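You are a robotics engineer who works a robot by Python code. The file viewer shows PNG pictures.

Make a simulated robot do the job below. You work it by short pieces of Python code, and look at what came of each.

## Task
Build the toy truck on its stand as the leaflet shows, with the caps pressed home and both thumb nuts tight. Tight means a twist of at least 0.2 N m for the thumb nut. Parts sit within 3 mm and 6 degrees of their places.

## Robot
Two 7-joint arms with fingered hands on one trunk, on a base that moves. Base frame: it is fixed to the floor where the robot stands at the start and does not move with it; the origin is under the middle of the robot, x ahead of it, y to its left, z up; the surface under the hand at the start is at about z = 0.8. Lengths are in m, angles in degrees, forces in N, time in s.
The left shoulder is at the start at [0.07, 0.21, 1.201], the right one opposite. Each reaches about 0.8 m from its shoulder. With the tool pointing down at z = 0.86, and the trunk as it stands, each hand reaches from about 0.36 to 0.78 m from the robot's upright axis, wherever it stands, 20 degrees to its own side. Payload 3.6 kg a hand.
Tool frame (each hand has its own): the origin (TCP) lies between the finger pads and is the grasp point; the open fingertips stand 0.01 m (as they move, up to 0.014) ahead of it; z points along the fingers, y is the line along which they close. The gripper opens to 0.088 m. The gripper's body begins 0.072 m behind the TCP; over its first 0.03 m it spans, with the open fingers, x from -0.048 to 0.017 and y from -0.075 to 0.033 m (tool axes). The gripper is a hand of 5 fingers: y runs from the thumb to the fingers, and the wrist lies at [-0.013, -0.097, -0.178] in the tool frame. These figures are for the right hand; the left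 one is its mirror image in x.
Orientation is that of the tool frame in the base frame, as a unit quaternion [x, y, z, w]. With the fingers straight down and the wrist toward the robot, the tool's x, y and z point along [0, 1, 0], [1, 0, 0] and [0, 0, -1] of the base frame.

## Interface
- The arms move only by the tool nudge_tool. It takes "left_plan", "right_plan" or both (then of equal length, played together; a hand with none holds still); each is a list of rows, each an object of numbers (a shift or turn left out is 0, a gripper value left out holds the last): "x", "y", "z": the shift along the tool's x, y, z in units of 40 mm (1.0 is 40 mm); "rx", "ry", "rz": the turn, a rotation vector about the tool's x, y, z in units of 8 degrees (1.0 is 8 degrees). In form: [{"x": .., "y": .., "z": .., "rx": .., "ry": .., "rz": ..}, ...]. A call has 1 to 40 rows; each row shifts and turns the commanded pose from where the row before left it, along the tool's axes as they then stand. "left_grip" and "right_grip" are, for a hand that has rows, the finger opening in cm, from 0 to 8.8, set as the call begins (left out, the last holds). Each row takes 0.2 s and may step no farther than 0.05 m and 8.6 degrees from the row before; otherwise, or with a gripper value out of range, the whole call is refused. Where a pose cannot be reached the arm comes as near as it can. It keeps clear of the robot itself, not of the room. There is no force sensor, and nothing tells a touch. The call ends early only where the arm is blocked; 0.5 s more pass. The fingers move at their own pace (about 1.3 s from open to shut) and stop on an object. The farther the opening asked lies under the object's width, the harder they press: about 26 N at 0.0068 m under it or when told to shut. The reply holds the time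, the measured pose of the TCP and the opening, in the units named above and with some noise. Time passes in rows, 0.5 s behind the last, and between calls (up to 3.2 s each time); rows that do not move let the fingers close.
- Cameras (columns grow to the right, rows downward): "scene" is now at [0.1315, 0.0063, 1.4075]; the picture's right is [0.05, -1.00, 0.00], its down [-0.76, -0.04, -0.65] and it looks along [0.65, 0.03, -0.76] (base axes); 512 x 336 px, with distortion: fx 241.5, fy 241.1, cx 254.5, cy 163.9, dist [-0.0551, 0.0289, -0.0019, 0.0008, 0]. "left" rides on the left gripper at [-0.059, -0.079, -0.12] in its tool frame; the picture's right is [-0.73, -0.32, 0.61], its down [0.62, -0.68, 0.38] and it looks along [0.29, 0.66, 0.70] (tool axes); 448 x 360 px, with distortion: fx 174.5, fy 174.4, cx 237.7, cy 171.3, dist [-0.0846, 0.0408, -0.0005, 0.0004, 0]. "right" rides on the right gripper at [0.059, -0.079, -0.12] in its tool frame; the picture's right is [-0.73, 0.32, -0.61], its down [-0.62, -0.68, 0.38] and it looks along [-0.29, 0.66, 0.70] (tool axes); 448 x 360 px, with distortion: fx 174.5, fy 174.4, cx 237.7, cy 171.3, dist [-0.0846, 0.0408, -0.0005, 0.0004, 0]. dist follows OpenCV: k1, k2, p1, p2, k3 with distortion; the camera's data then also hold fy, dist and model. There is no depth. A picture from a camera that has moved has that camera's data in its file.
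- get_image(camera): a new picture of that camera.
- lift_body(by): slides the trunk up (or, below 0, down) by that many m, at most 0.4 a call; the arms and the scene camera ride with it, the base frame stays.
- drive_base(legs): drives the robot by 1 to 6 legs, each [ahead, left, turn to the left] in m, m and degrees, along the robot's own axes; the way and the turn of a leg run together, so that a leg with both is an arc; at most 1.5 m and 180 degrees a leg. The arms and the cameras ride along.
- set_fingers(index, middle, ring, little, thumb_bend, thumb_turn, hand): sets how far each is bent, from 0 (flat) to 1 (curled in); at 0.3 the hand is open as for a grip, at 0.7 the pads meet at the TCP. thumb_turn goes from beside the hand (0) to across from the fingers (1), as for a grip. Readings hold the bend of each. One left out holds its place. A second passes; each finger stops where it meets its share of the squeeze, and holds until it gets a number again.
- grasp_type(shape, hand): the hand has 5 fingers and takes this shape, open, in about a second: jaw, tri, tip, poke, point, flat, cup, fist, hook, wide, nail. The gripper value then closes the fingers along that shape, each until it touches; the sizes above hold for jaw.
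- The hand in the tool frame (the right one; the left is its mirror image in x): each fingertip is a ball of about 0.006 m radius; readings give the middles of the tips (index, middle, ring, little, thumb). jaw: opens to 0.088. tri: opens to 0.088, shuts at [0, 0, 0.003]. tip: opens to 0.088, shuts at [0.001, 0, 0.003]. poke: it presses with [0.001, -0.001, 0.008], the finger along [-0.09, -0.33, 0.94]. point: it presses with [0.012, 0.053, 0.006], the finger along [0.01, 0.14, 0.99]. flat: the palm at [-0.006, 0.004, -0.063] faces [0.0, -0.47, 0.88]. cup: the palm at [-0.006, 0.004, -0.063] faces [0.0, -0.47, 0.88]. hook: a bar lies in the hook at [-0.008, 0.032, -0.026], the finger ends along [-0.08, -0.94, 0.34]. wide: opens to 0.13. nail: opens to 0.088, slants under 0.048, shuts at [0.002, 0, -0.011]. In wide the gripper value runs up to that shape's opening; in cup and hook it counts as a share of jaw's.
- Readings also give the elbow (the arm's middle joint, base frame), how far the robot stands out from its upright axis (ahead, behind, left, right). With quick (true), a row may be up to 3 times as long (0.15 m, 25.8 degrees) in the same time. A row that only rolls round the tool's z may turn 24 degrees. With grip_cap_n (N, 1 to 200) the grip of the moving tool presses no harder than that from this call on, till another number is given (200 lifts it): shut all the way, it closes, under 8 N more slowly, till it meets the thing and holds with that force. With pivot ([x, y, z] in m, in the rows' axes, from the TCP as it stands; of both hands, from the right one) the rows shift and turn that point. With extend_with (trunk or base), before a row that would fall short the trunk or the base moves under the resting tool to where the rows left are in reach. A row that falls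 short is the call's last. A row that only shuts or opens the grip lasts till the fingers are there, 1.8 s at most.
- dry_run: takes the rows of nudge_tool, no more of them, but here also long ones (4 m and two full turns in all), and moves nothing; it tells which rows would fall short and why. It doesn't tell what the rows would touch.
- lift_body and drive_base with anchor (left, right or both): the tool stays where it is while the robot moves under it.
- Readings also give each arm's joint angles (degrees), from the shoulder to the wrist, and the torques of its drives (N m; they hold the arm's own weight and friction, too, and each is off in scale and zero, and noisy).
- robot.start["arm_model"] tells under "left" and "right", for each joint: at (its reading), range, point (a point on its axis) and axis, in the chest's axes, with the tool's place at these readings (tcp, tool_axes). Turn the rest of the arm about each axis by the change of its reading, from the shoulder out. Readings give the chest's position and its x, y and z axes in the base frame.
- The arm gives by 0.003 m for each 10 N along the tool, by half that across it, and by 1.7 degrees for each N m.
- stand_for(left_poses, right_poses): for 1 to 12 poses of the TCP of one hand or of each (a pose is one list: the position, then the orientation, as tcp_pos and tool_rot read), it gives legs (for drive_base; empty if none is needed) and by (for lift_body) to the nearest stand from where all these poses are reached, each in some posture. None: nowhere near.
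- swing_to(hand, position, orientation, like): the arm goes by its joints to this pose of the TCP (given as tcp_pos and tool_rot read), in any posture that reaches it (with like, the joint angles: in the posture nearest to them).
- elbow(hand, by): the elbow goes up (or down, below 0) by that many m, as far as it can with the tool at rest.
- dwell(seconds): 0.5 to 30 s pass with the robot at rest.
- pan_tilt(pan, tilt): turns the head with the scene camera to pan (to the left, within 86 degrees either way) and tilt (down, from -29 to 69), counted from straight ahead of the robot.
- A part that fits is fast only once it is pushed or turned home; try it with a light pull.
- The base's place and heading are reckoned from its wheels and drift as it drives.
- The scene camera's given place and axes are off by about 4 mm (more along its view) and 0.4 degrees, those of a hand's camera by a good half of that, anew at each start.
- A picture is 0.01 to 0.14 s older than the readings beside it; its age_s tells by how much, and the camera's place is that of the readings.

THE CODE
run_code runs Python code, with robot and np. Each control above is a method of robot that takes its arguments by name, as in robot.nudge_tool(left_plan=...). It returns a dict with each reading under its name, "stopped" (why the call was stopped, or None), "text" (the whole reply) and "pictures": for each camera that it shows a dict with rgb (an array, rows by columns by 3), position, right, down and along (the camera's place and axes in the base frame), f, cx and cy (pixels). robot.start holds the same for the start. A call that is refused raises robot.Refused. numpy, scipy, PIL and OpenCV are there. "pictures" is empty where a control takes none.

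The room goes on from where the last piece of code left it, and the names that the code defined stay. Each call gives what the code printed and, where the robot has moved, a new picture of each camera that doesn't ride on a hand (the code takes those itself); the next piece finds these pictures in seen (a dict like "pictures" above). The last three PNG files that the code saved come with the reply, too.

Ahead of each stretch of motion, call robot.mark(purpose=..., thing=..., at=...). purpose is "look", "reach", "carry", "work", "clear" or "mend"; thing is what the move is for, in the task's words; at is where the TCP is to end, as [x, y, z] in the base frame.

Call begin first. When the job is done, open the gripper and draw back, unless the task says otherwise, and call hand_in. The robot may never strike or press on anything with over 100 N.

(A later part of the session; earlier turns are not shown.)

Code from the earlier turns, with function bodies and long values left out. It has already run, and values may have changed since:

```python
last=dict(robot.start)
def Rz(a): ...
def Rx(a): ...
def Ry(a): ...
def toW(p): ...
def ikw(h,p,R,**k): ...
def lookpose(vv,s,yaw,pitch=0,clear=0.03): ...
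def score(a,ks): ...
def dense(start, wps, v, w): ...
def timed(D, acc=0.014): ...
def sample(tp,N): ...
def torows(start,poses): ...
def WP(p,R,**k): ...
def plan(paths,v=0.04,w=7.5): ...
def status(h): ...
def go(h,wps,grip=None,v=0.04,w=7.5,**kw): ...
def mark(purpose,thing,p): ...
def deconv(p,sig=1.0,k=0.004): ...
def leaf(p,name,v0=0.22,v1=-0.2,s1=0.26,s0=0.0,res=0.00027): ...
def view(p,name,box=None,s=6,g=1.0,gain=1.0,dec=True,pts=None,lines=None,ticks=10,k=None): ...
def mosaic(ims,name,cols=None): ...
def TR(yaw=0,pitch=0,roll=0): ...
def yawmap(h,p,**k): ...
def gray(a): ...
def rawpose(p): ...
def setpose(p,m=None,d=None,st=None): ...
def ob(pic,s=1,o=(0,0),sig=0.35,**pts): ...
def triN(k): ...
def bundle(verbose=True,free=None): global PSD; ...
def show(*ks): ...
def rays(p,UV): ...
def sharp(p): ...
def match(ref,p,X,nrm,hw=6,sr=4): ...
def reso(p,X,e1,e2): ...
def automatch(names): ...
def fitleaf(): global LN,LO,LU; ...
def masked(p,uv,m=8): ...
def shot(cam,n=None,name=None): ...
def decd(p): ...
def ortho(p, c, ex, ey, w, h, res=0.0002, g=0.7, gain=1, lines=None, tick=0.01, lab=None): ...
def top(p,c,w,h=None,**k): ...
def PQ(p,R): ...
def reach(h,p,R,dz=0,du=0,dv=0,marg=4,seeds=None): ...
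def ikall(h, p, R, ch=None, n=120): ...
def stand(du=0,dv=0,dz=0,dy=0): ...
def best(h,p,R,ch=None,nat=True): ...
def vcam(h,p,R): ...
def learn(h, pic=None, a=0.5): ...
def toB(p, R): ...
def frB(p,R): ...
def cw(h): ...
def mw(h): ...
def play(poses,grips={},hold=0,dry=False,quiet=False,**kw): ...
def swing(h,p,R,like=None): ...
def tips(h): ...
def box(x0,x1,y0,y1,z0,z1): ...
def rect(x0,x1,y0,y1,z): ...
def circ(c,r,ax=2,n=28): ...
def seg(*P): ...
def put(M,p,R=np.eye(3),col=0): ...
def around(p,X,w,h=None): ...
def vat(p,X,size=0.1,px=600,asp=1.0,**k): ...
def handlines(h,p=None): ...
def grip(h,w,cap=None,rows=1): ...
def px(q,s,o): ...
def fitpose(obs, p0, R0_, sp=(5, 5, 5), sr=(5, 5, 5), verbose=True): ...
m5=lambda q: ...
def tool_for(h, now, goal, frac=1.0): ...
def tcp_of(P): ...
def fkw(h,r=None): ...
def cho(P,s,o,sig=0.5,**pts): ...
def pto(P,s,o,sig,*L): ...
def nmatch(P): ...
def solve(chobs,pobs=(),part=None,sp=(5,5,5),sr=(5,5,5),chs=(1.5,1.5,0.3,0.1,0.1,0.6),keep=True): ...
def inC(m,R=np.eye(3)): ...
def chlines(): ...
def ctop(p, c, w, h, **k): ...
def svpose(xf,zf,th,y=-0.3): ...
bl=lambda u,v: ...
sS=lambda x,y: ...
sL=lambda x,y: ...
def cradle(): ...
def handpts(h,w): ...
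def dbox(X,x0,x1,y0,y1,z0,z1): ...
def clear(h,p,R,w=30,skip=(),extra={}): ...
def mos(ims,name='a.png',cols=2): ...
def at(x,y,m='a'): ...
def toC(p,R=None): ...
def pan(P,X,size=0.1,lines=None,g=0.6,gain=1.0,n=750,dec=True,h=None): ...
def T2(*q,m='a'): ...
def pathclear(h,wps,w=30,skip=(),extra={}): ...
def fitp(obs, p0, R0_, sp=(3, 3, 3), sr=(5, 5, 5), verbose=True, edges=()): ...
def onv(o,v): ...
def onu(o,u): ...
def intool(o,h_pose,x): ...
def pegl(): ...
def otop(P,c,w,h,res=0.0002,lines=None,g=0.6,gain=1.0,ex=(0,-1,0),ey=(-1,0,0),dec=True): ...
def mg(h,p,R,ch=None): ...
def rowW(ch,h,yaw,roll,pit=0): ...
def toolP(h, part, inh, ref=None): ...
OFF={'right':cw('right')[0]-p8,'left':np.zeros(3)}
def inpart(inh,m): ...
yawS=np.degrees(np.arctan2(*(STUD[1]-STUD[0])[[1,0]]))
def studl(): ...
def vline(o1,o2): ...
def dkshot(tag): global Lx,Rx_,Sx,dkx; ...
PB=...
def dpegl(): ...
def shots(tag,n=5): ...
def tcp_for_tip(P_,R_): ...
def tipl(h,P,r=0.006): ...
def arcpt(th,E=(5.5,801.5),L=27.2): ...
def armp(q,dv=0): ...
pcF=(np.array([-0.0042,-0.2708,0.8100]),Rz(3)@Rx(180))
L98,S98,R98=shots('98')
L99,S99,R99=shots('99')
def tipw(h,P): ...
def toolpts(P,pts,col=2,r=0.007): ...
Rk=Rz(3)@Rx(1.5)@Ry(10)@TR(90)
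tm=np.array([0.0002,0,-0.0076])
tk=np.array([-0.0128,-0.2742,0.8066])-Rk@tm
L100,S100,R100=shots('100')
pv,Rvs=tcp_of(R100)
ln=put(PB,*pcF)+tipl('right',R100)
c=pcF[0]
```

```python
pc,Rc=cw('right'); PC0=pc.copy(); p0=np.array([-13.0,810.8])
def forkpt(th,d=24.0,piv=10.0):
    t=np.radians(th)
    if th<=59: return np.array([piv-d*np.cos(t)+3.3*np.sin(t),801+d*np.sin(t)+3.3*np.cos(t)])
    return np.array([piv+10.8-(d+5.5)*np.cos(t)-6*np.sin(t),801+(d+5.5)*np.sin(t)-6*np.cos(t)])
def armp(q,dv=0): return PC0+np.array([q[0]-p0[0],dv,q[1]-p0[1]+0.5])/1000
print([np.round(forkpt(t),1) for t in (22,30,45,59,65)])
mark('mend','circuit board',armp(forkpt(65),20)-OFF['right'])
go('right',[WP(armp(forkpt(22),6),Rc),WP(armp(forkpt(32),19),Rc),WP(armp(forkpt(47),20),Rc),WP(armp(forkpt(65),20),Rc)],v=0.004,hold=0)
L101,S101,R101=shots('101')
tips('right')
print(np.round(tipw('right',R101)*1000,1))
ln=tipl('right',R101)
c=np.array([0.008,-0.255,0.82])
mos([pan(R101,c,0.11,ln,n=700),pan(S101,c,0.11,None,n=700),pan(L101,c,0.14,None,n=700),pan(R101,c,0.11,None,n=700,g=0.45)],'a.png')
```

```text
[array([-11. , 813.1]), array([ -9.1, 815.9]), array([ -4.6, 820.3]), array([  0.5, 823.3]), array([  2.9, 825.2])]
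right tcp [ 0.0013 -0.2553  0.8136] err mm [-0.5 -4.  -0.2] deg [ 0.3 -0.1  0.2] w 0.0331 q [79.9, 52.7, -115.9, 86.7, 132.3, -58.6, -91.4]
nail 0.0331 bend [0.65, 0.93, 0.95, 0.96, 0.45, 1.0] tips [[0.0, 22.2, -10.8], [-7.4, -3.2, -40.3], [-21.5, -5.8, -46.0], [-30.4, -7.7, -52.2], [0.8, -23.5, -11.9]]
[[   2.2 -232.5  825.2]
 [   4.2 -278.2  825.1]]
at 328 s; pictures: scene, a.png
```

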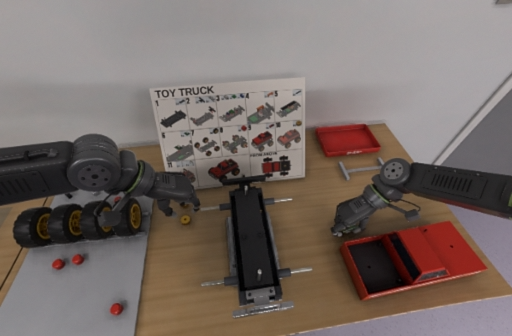

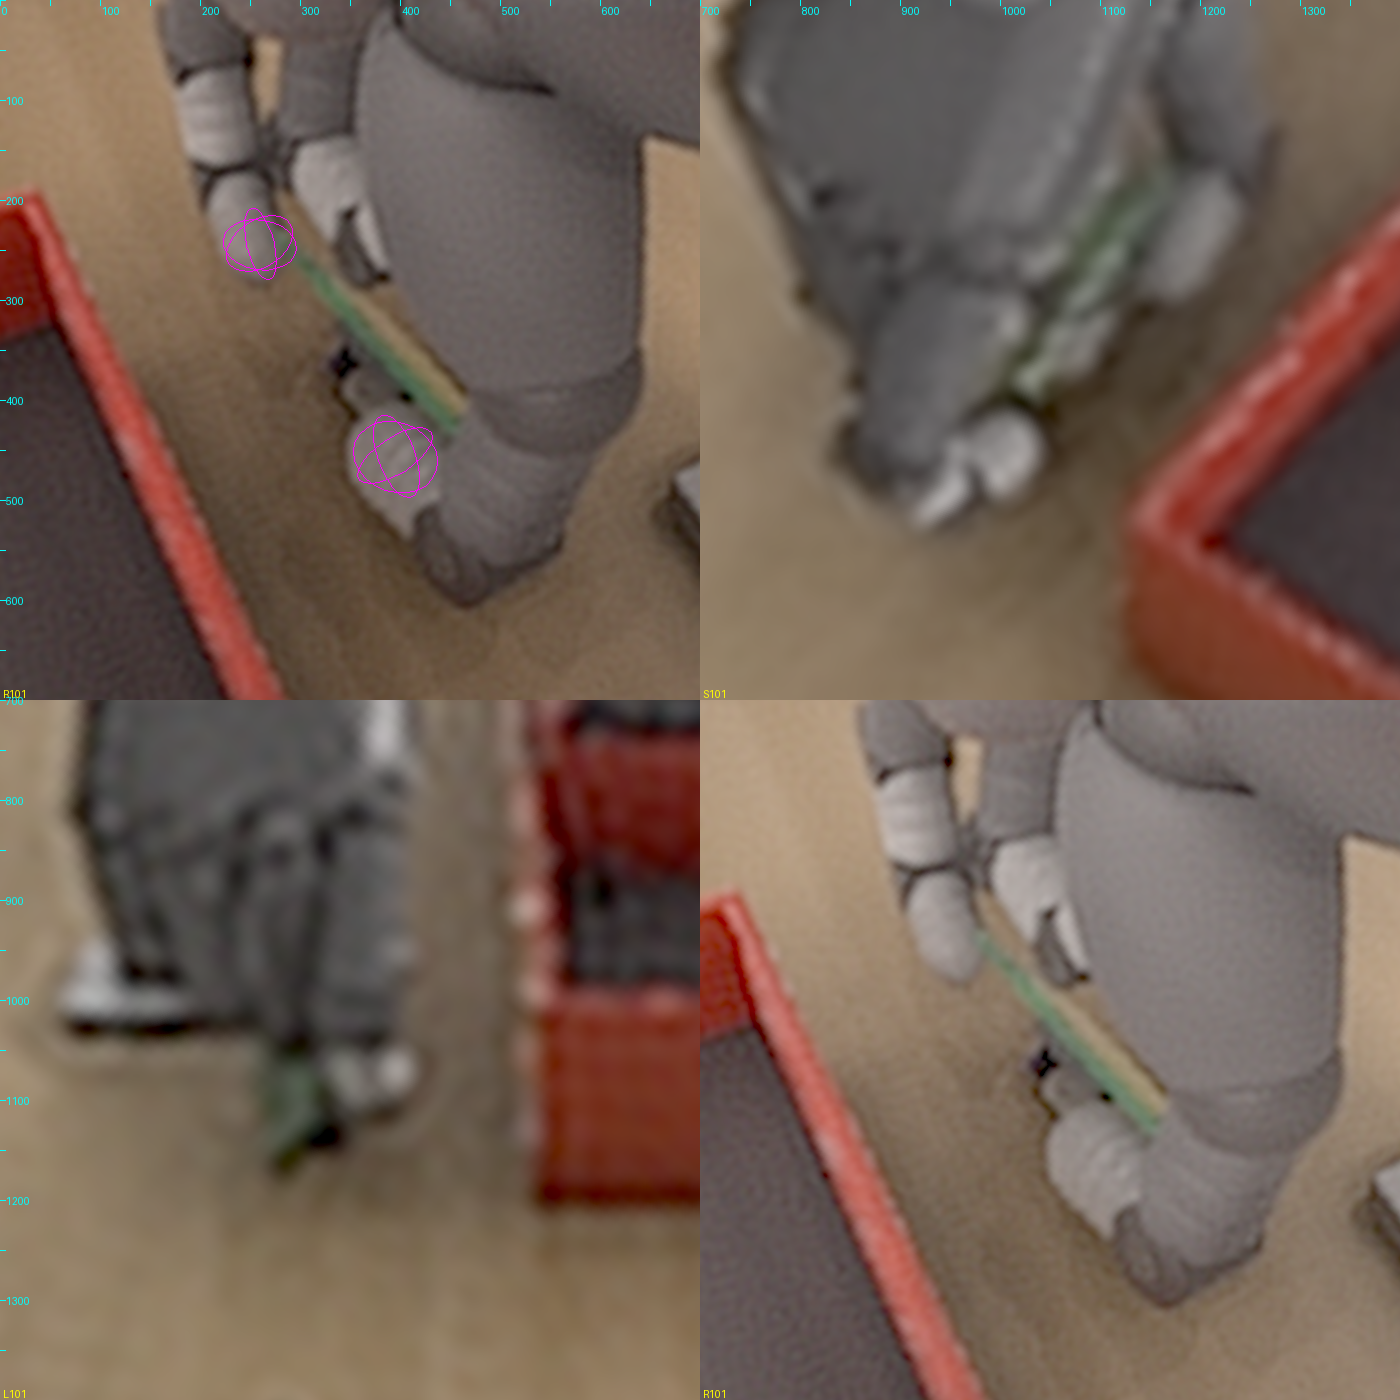

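```python
pc,Rc=cw('right')
mark('mend','circuit board',armp(forkpt(125,27.5),20)-OFF['right'])
go('right',[WP(armp(forkpt(80,26.5),20),Rc),WP(armp(forkpt(95,27.5),20),Rc),WP(armp(forkpt(110,27.5),20),Rc),WP(armp(forkpt(122,27.5),20),Rc)],v=0.004,hold=0)
L102,S102,R102=shots('102')
tips('right')
print(np.round(tipw('right',R102)*1000,1))
c=np.array([0.035,-0.255,0.81])
mos([pan(R102,c,0.11,None,n=700),pan(S102,c,0.11,None,n=700),pan(L102,c,0.14,None,n=700)],'a.png')
```

```text
right tcp [ 0.0318 -0.2541  0.8208] err mm [-0.2 -2.8  0. ] deg [0.3 0.1 0.2] w 0.0331 q [79.5, 48.6, -113.4, 80.0, 133.8, -62.3, -92.0]
nail 0.0331 bend [0.65, 0.93, 0.95, 0.96, 0.45, 1.0] tips [[0.0, 22.2, -10.8], [-7.4, -3.2, -40.3], [-21.5, -5.8, -46.0], [-30.4, -7.7, -52.2], [0.8, -23.5, -11.9]]
[[  32.  -231.6  832.2]
 [  34.  -277.3  832.1]]
at 330 s; pictures: scene, a.png
```

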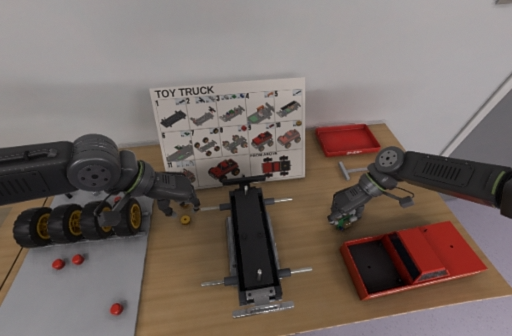

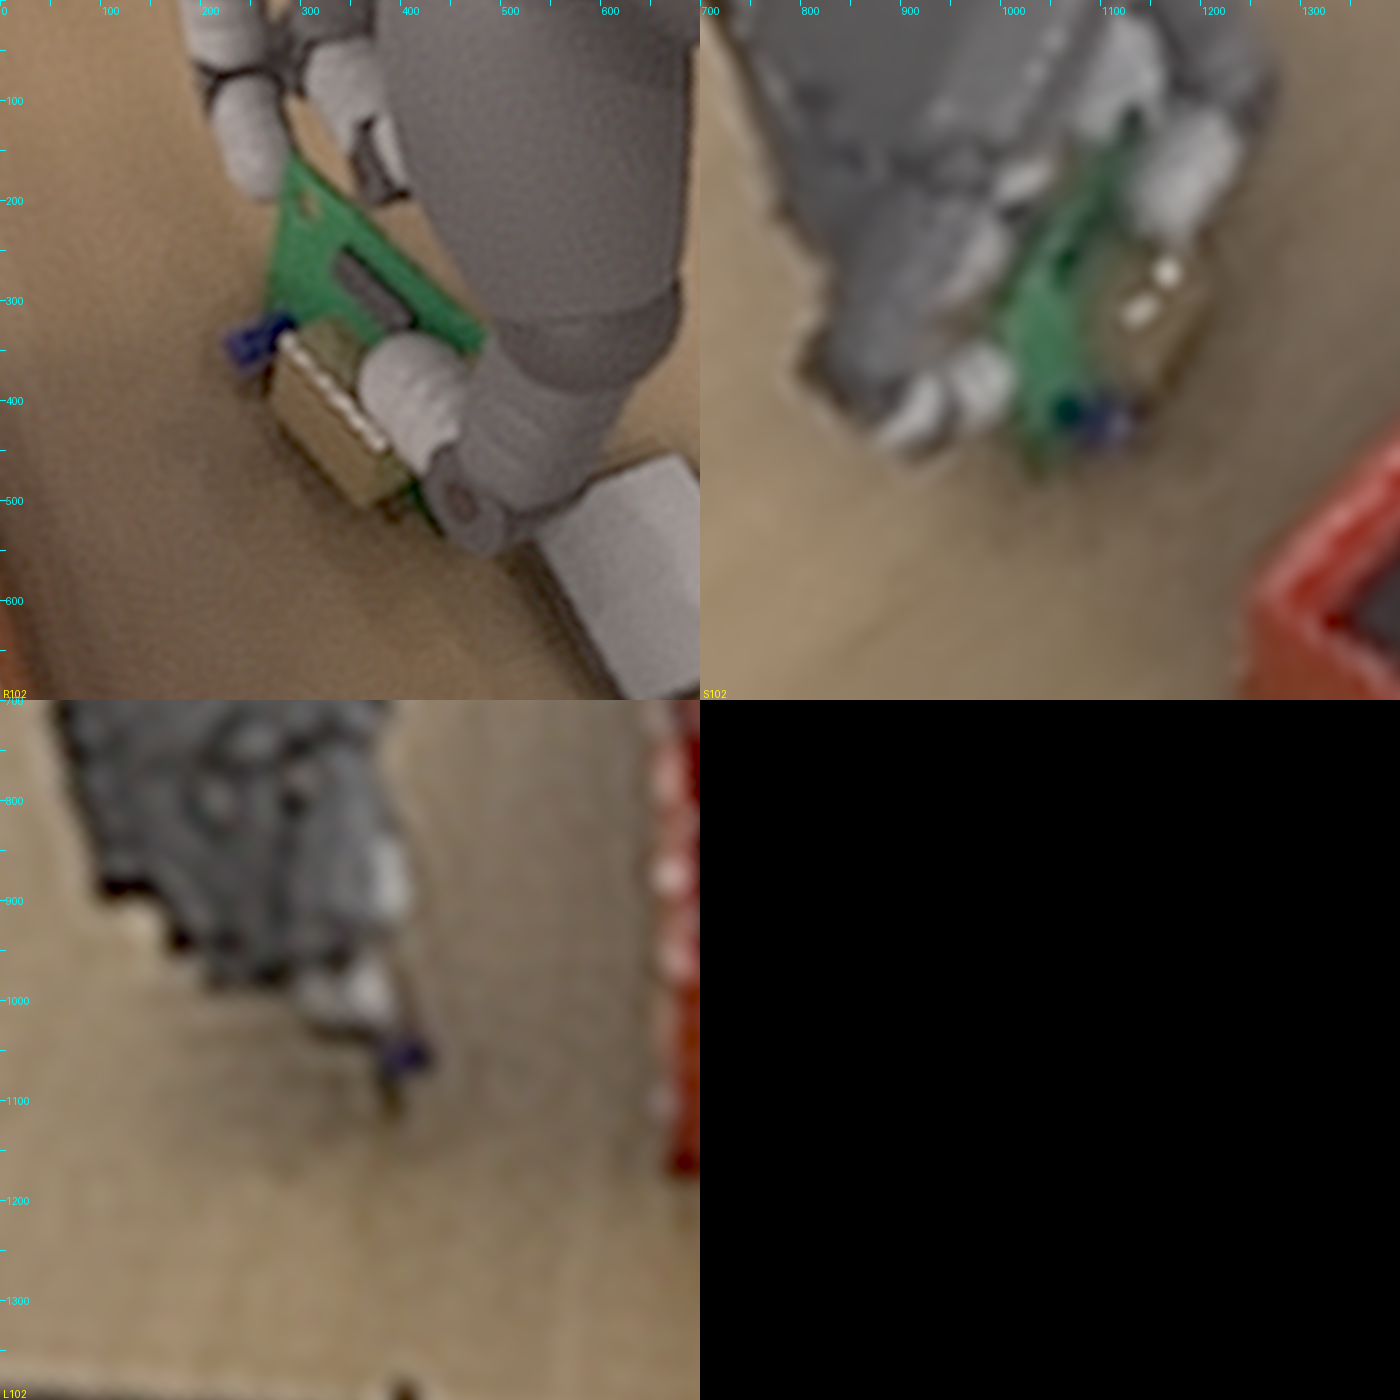

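```python
pc,Rc=cw('right')
go('right',[WP(pc+np.array([6,0,-2.3])/1000,Rc),WP(pc+np.array([12.5,0,-6])/1000,Rc)],v=0.004,hold=0)
L103,S103,R103=shots('103')
print(np.round(tipw('right',R103)*1000,1))
c=np.array([0.045,-0.255,0.805])
mos([pan(R103,c,0.11,None,n=700),pan(S103,c,0.11,None,n=700),pan(L103,c,0.14,None,n=700),otop(R103,[0.045,-0.255,0.8026],0.105,0.105,res=0.00015)],'a.png')
```

```text
right tcp [ 0.0438 -0.2538  0.8156] err mm [-0.7 -2.5  0.8] deg [0.  0.1 0.3] w 0.0327 q [78.3, 45.8, -112.3, 75.5, 134.5, -63.7, -93.1]
[[  45.  -231.1  827.3]
 [  47.3 -275.2  827.2]]
at 331 s; pictures: scene, a.png
```

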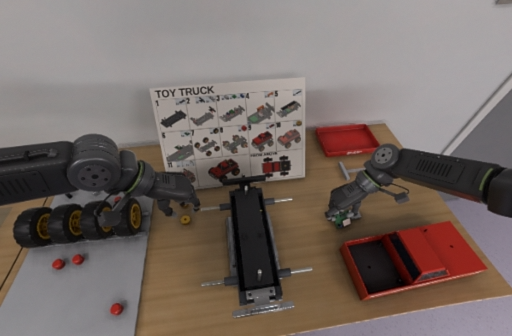

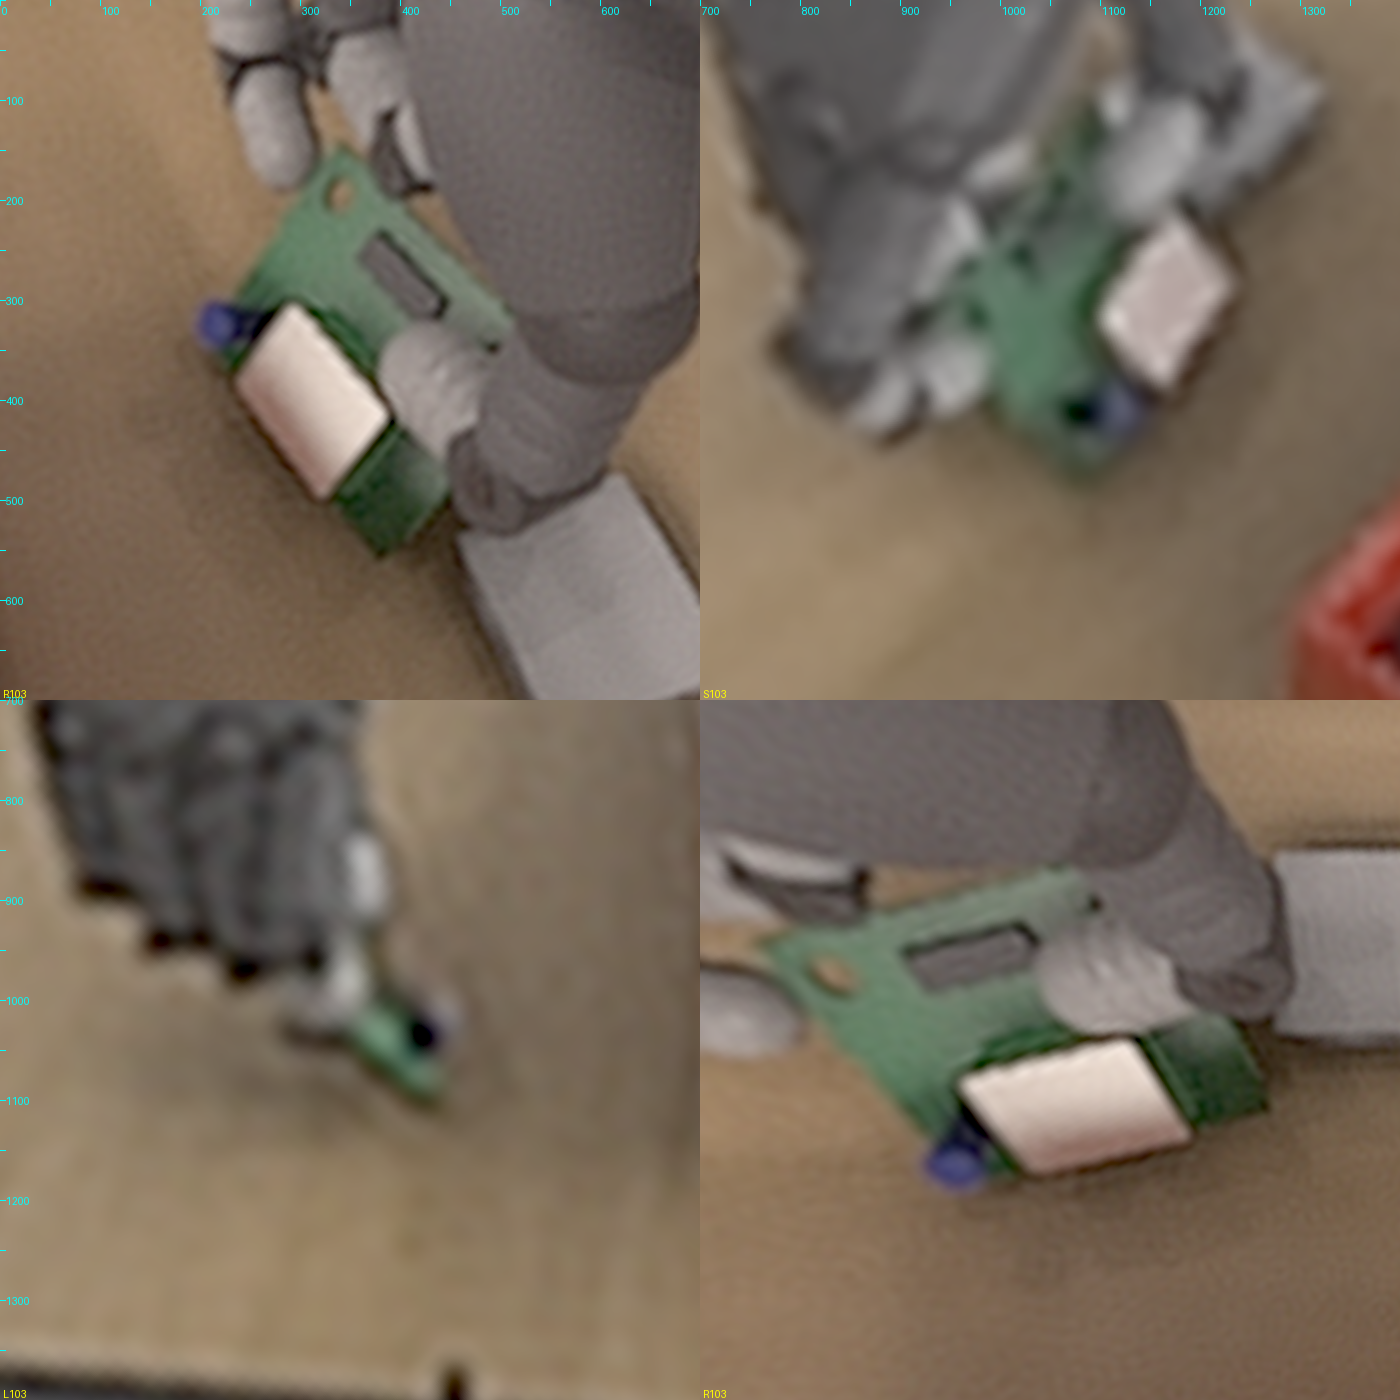

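```python
obs=[((-13.4,-18.1,0),at(340,192),0.5),((-19.6,-23.4,0),at(342,147),0.5),((19.6,23.4,-0.5),at(383,558),0.5),
((-1.7,-7.8,9.3),at(292,305),0.5),((-1.7,15,9.3),at(388,415),0.5),((14.1,15,9.3),at(325,497),0.5),((14.1,-7.8,9.3),at(236,378),0.5),
((-1.7,15,9.3),at(1172,212),0.6),((14.1,15,9.3),at(1235,282),0.6),((14.1,-7.8,9.3),at(1165,390),0.6),((-1.7,-7.8,9.3),at(1098,315),0.6),((19.6,-23.4,0),at(1085,485),0.8),((19.6,-23.4,-0.5),at(442,1103),0.8)]
pcX=fitp(obs,np.array([0.042,-0.255,0.815]),Rz(3)@Ry(135)@Rx(180),sp=(8,8,8),sr=(15,15,15))
print(pcX[0],np.round(pcX[1],3))
for c_ in [(-19.6,-23.4,0),(-19.6,23.4,0),(19.6,-23.4,-1.6),(19.6,23.4,-1.6)]:
    print(c_,np.round((pcX[0]+pcX[1]@np.array(c_)/1000)*1000,1))
print('tips in board',np.round((tipw('right',R103)-pcX[0])@pcX[1]*1000,1))
ln=put(PB,*pcX)+tipl('right',R103)
R103b=shot('right',3,'R103b'); print(last['t'],R103b['t'])
mos([pan(R103,c,0.11,ln,n=700),pan(S103,c,0.11,ln,n=700),pan(L103,c,0.14,ln,n=700),pan(R103b,c,0.11,None,n=700)],'b.png')
```

```text
d [ 1.6 -7.   1.5 -0.1 -3.4  9.7] sd [0.2 0.4 0.6 1.2 1.3 0.7] res [-1.7  0.6  1.1 -1.5 -1.1 -0.1  1.6 -0.6 -0.   0.4 -0.2 -0.1 -0.6  1.  -0.  -0.3 -0.7 -0.6 -0.9 -1.  -0.3 -0.2 -0.2 -0.2 -0.2  0.7]
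[ 0.0436 -0.262   0.8165] [[-0.647  0.219 -0.73 ]
 [-0.153 -0.976 -0.157]
 [-0.747  0.01   0.665]]
(-19.6, -23.4, 0) [  51.1 -236.2  830.9]
(-19.6, 23.4, 0) [  61.4 -281.9  831.3]
(19.6, -23.4, -1.6) [  26.9 -242.   800.5]
(19.6, 23.4, -1.6) [  37.2 -287.6  801. ]
tips in board [[-13.8 -29.7   1.3]
 [ -8.4  13.8   6.5]]
331.3 331.3
at 331 s; pictures: b.png
```

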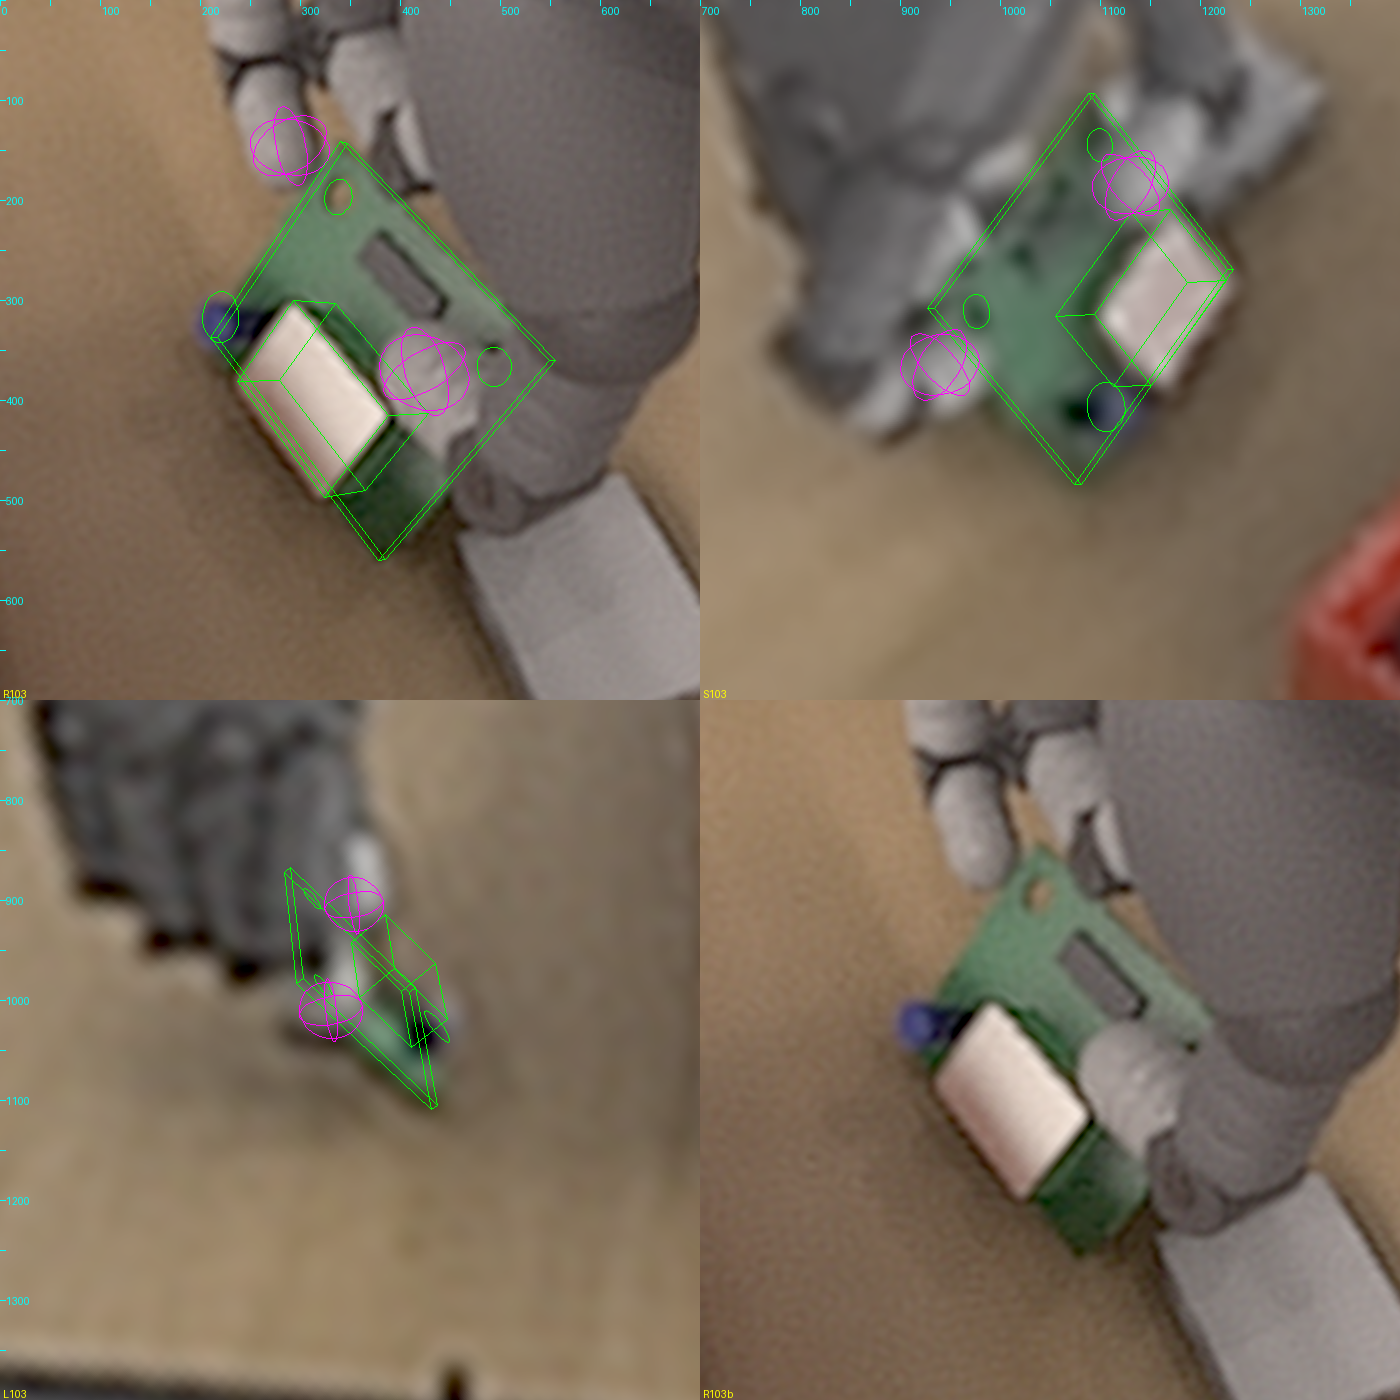

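```python
pc,Rc=cw('right')
Rn=TR(13)
hov=np.array([0.051,-0.260,0.828])
print(mg('right',hov,Rn),mg('right',hov-[0,0,0.03],Rn),mg('right',np.array([0.011,-0.005,0.888]),TR(180)),mg('right',np.array([0.011,-0.005,0.93]),TR(180)))
w=[WP(pc+np.array([0,4,3])/1000,Rc,v=0.003),WP(pc+np.array([0,4,16])/1000,Rc,v=0.006),WP(hov+[0,0,0.008]+OFF['right'],TR(50),v=0.02),WP(hov+OFF['right'],Rn,v=0.02)]
print(pathclear('right',w,48))
mark('reach','circuit board',hov)
go('right',w,grip=4.9,hold=0,grip_cap_n=10)
L104,S104,R104=shots('104')
tips('right'); print(np.round(tipw('right',R104)*1000,1))
c=np.array([0.051,-0.26,0.803])
mos([pan(R104,c,0.11,None,n=700),pan(S104,c,0.11,None,n=700),pan(L104,c,0.14,None,n=700),otop(R104,[0.051,-0.26,0.8026],0.105,0.105,res=0.00015)],'a.png')
```

```text
29 33 10 7
[(4, 'table', 9), (6, 'table', 9), (12, 'table', 9), (16, 'table', 9), (18, 'table', 9), (20, 'table', 9), (21, 'table', 9), (22, 'table', 9), (22, 'table', 9), (22, 'table', 9), (22, 'table', 9), (21, 'table', 9), (19, 'table', 9), (18, 'table', 9), (17, 'table', 9), (16, 'table', 9)]
right tcp [ 0.0511 -0.2607  0.827 ] err mm [ 0.3 -3.5 -0.8] deg [-0.1 -0.2  0.2] w 0.0497 q [77.0, 65.0, -111.8, 115.8, 34.2, -35.1, 55.7]
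nail 0.0497 bend [0.54, 0.93, 0.95, 0.96, 0.38, 1.0] tips [[0.1, 29.2, -10.2], [-7.4, -3.2, -40.3], [-21.5, -5.8, -46.0], [-30.4, -7.7, -52.2], [-0.5, -30.9, -9.7]]
[[  79.1 -253.2  837.1]
 [  20.8 -267.6  836.4]]
at 335 s; pictures: scene, a.png
```

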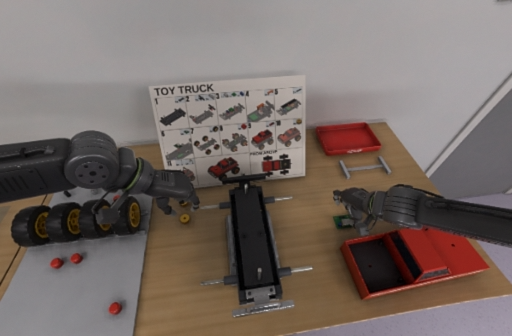

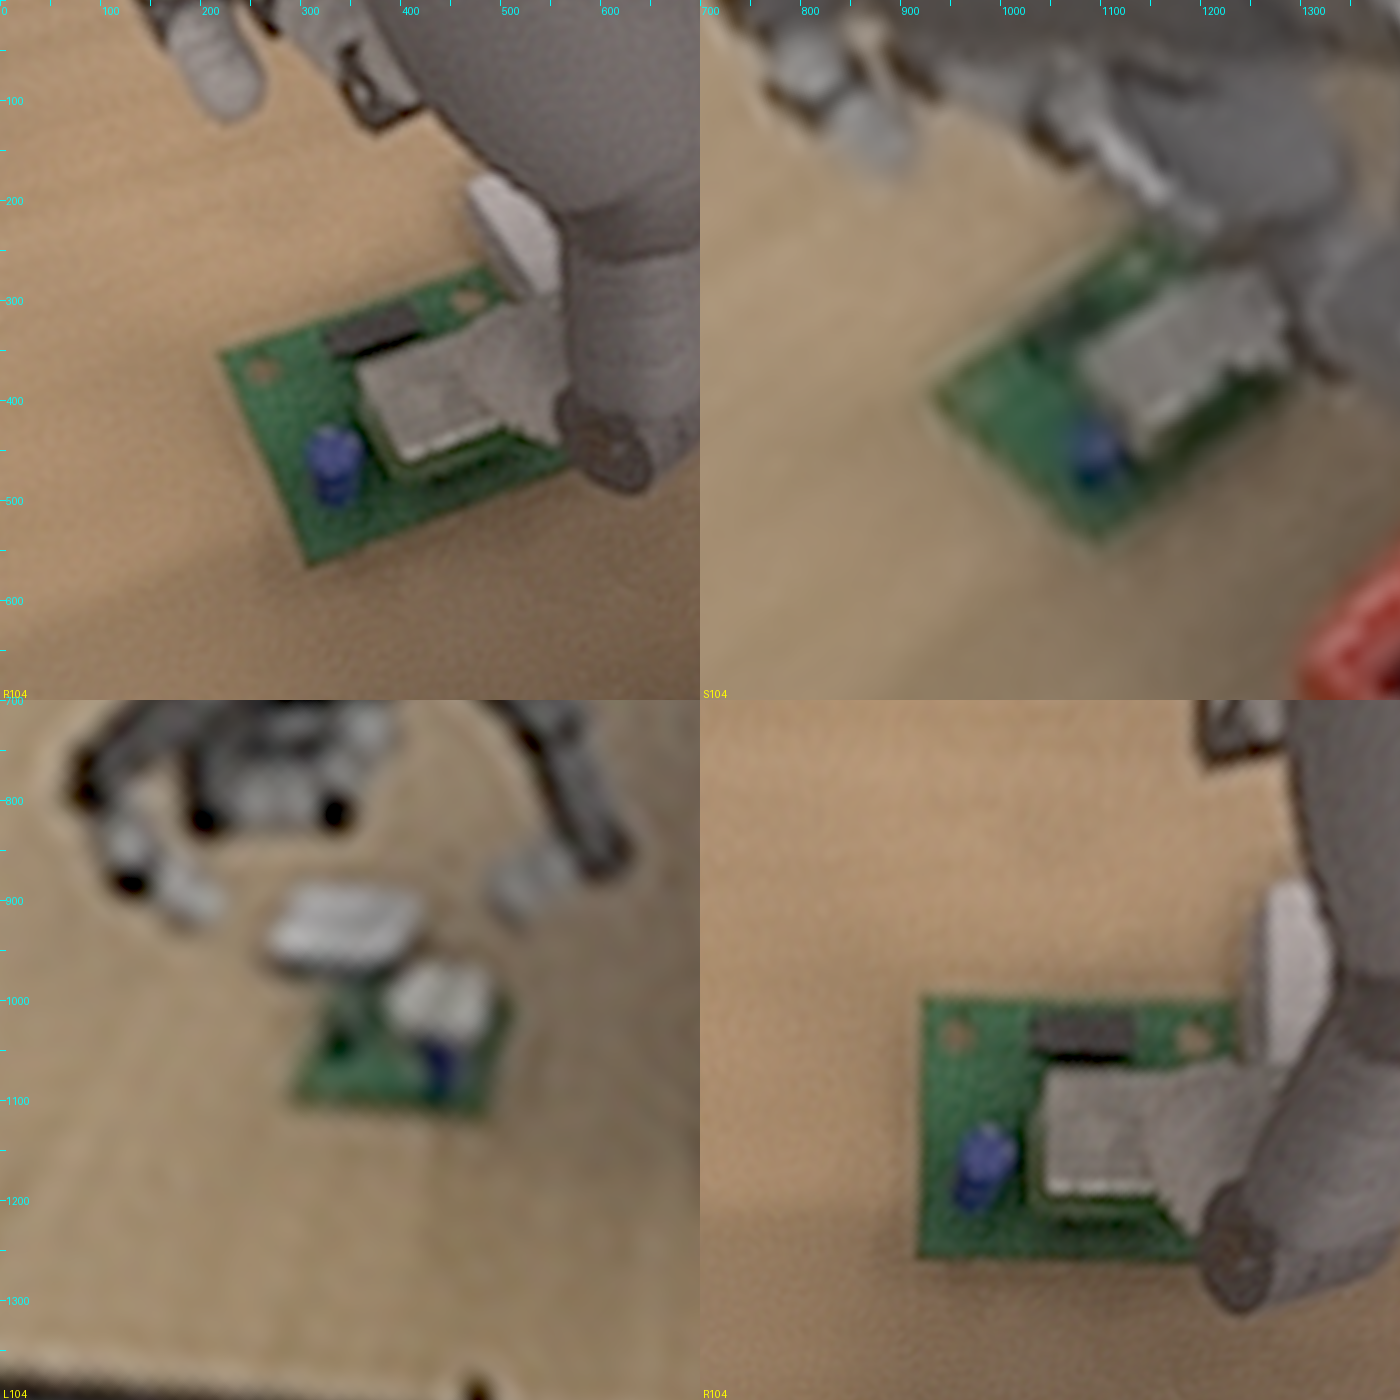

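```python
obs=[((-13.4,-18.1,0),at(262,372),0.4),((-13.4,18.1,0),at(468,298),0.4),((-19.6,-23.4,0),at(217,354),0.5),((19.6,-23.4,-1),at(308,568),0.5),
((-19.6,-23.4,0),at(927,395),0.7),((19.6,-23.4,-0.5),at(1100,548),0.7),((-19.6,-23.4,-0.5),at(290,1108),0.8),((19.6,-23.4,-0.5),at(490,1118),0.8)]
edges=[((19.6,-23.4,-1),(19.6,23.4,-1),at(560,473),0.4),((-19.6,-23.4,0),(-19.6,23.4,0),at(480,268),0.4)]
pcG=fitp(obs,np.array([0.0394,-0.264,0.8026]),Rz(179),sp=(5,5,1),sr=(0.5,0.5,5),edges=edges)
print(pcG[0],yawS(pcG[1]) if callable(yawS) else '',np.round(pcG[1],3))
OFF['right']=cw('right')[0]-tcp_of(R104)[0]; print(OFF['right'])
yb=np.degrees(np.arctan2(pcG[1][1,0],pcG[1][0,0]))%360-180
Rn=TR(yb)
pk=pcG[0]+pcG[1]@np.array([0,1.5,0])/1000; pk[2]=0.8075
tm=np.array([-0.0002,-0.0008,-0.010])
tk=pk-Rn@tm; print(yb,tk)
mark('reach','circuit board',tk)
go('right',[WP(tk+[0,0,0.012]+OFF['right'],Rn,v=0.01),WP(tk+[0,0,0.0005]+OFF['right'],Rn,v=0.004)],hold=0)
L105,S105,R105=shots('105')
tips('right'); print(np.round(tipw('right',R105)*1000,1))
c=pcG[0]; ln=put(PB,*pcG)+tipl('right',R105)
mos([pan(R105,c,0.11,ln,n=700),pan(S105,c,0.11,None,n=700),pan(L105,c,0.14,ln,n=700),pan(R105,c,0.11,None,n=700)],'a.png')
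```

```text
d [ 0.1  0.2 -0.4  0.   0.1  0.1] sd [0.4 0.3 0.7 0.5 0.5 0.5] res [-0.2 -0.1 -0.8  1.3  0.2 -0.3 -0.3  0.  -0.1 -0.1  0.1  0.2 -0.3 -0.5  0.2  0.1  0.5  1.1]
[ 0.0395 -0.2638  0.8022]  [[-1.    -0.015  0.001]
 [ 0.015 -1.    -0.001]
 [ 0.001 -0.001  1.   ]]
[-0.      0.0028  0.001 ]
-0.8537891814935676 [ 0.0403 -0.2651  0.7975]
right tcp [ 0.0405 -0.2667  0.7997] err mm [ 0.2 -4.4  0.7] deg [0.3 0.  0.3] w 0.0497 q [67.3, 63.7, -106.6, 116.2, 21.2, -44.4, 75.0]
nail 0.0497 bend [0.54, 0.93, 0.95, 0.96, 0.38, 1.0] tips [[0.1, 29.2, -10.2], [-7.4, -3.2, -40.3], [-21.5, -5.8, -46.0], [-30.4, -7.7, -52.2], [-0.5, -30.9, -9.7]]
[[  68.8 -265.8  808.5]
 [   8.7 -265.9  808.2]]
at 337 s; pictures: scene, a.png
```

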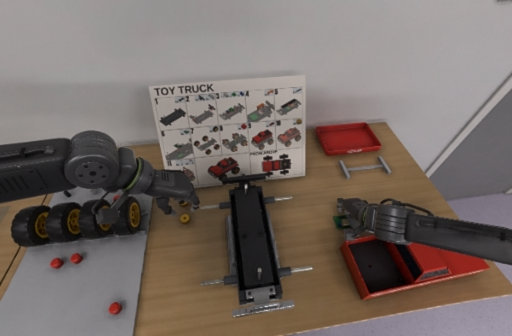

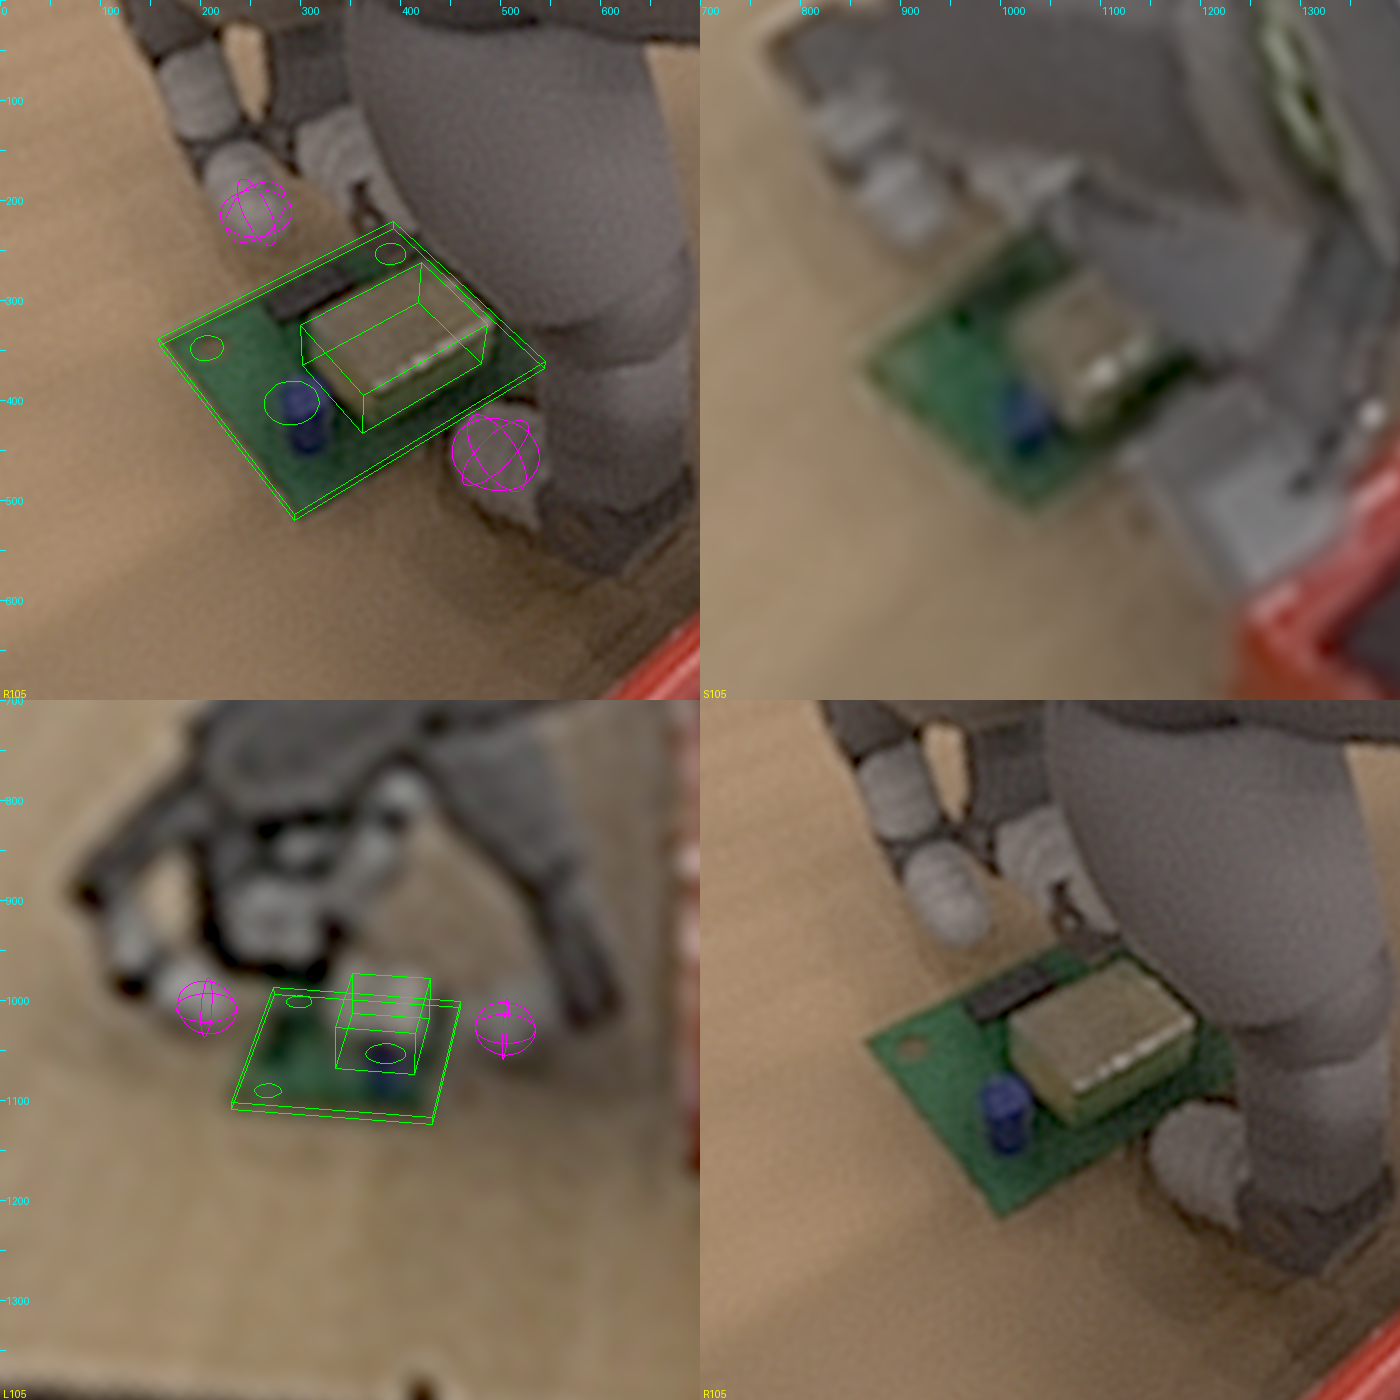

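```python
pc,Rc=cw('right')
go('right',[WP(pc+np.array([0.5,0.3,-1.6])/1000,Ry(1.0)@Rc)],v=0.003)
grip('right',0,cap=5)
L106,S106,R106=shots('106',3)
tips('right'); print(np.round(tipw('right',R106)*1000,1))
c=pcG[0]; ln=put(PB,*pcG)+tipl('right',R106)
mos([pan(R106,c,0.11,ln,n=700),pan(S106,c,0.11,None,n=700),pan(L106,c,0.14,None,n=700),pan(R106,c,0.11,None,n=700)],'a.png')
```

```text
right tcp [ 0.0398 -0.267   0.799 ] err mm [-0.9 -5.   1.6] deg [ 0.4 -0.   0.3] w 0.0494 q [67.7, 63.4, -106.9, 115.6, 23.1, -44.3, 74.0]
right tcp [ 0.0414 -0.2654  0.7966] err mm [ 0.6 -3.4 -0.8] deg [ 0.4 -0.   0.3] w 0.0328 q [67.7, 63.3, -106.8, 115.6, 23.0, -44.4, 74.1]
nail 0.0328 bend [0.64, 0.97, 0.99, 1.0, 0.42, 1.0] tips [[1.7, 21.7, -9.6], [-7.2, -3.2, -44.6], [-21.4, -6.0, -50.1], [-30.6, -5.2, -55.3], [0.7, -24.9, -11.3]]
nail 0.0328 bend [0.64, 0.97, 0.99, 1.0, 0.42, 1.0] tips [[1.7, 21.7, -9.6], [-7.2, -3.2, -44.6], [-21.4, -6.0, -50.1], [-30.6, -5.2, -55.3], [0.7, -24.9, -11.3]]
[[  62.2 -263.6  806.1]
 [  15.6 -264.2  808.7]]
at 339 s; pictures: scene, a.png
```

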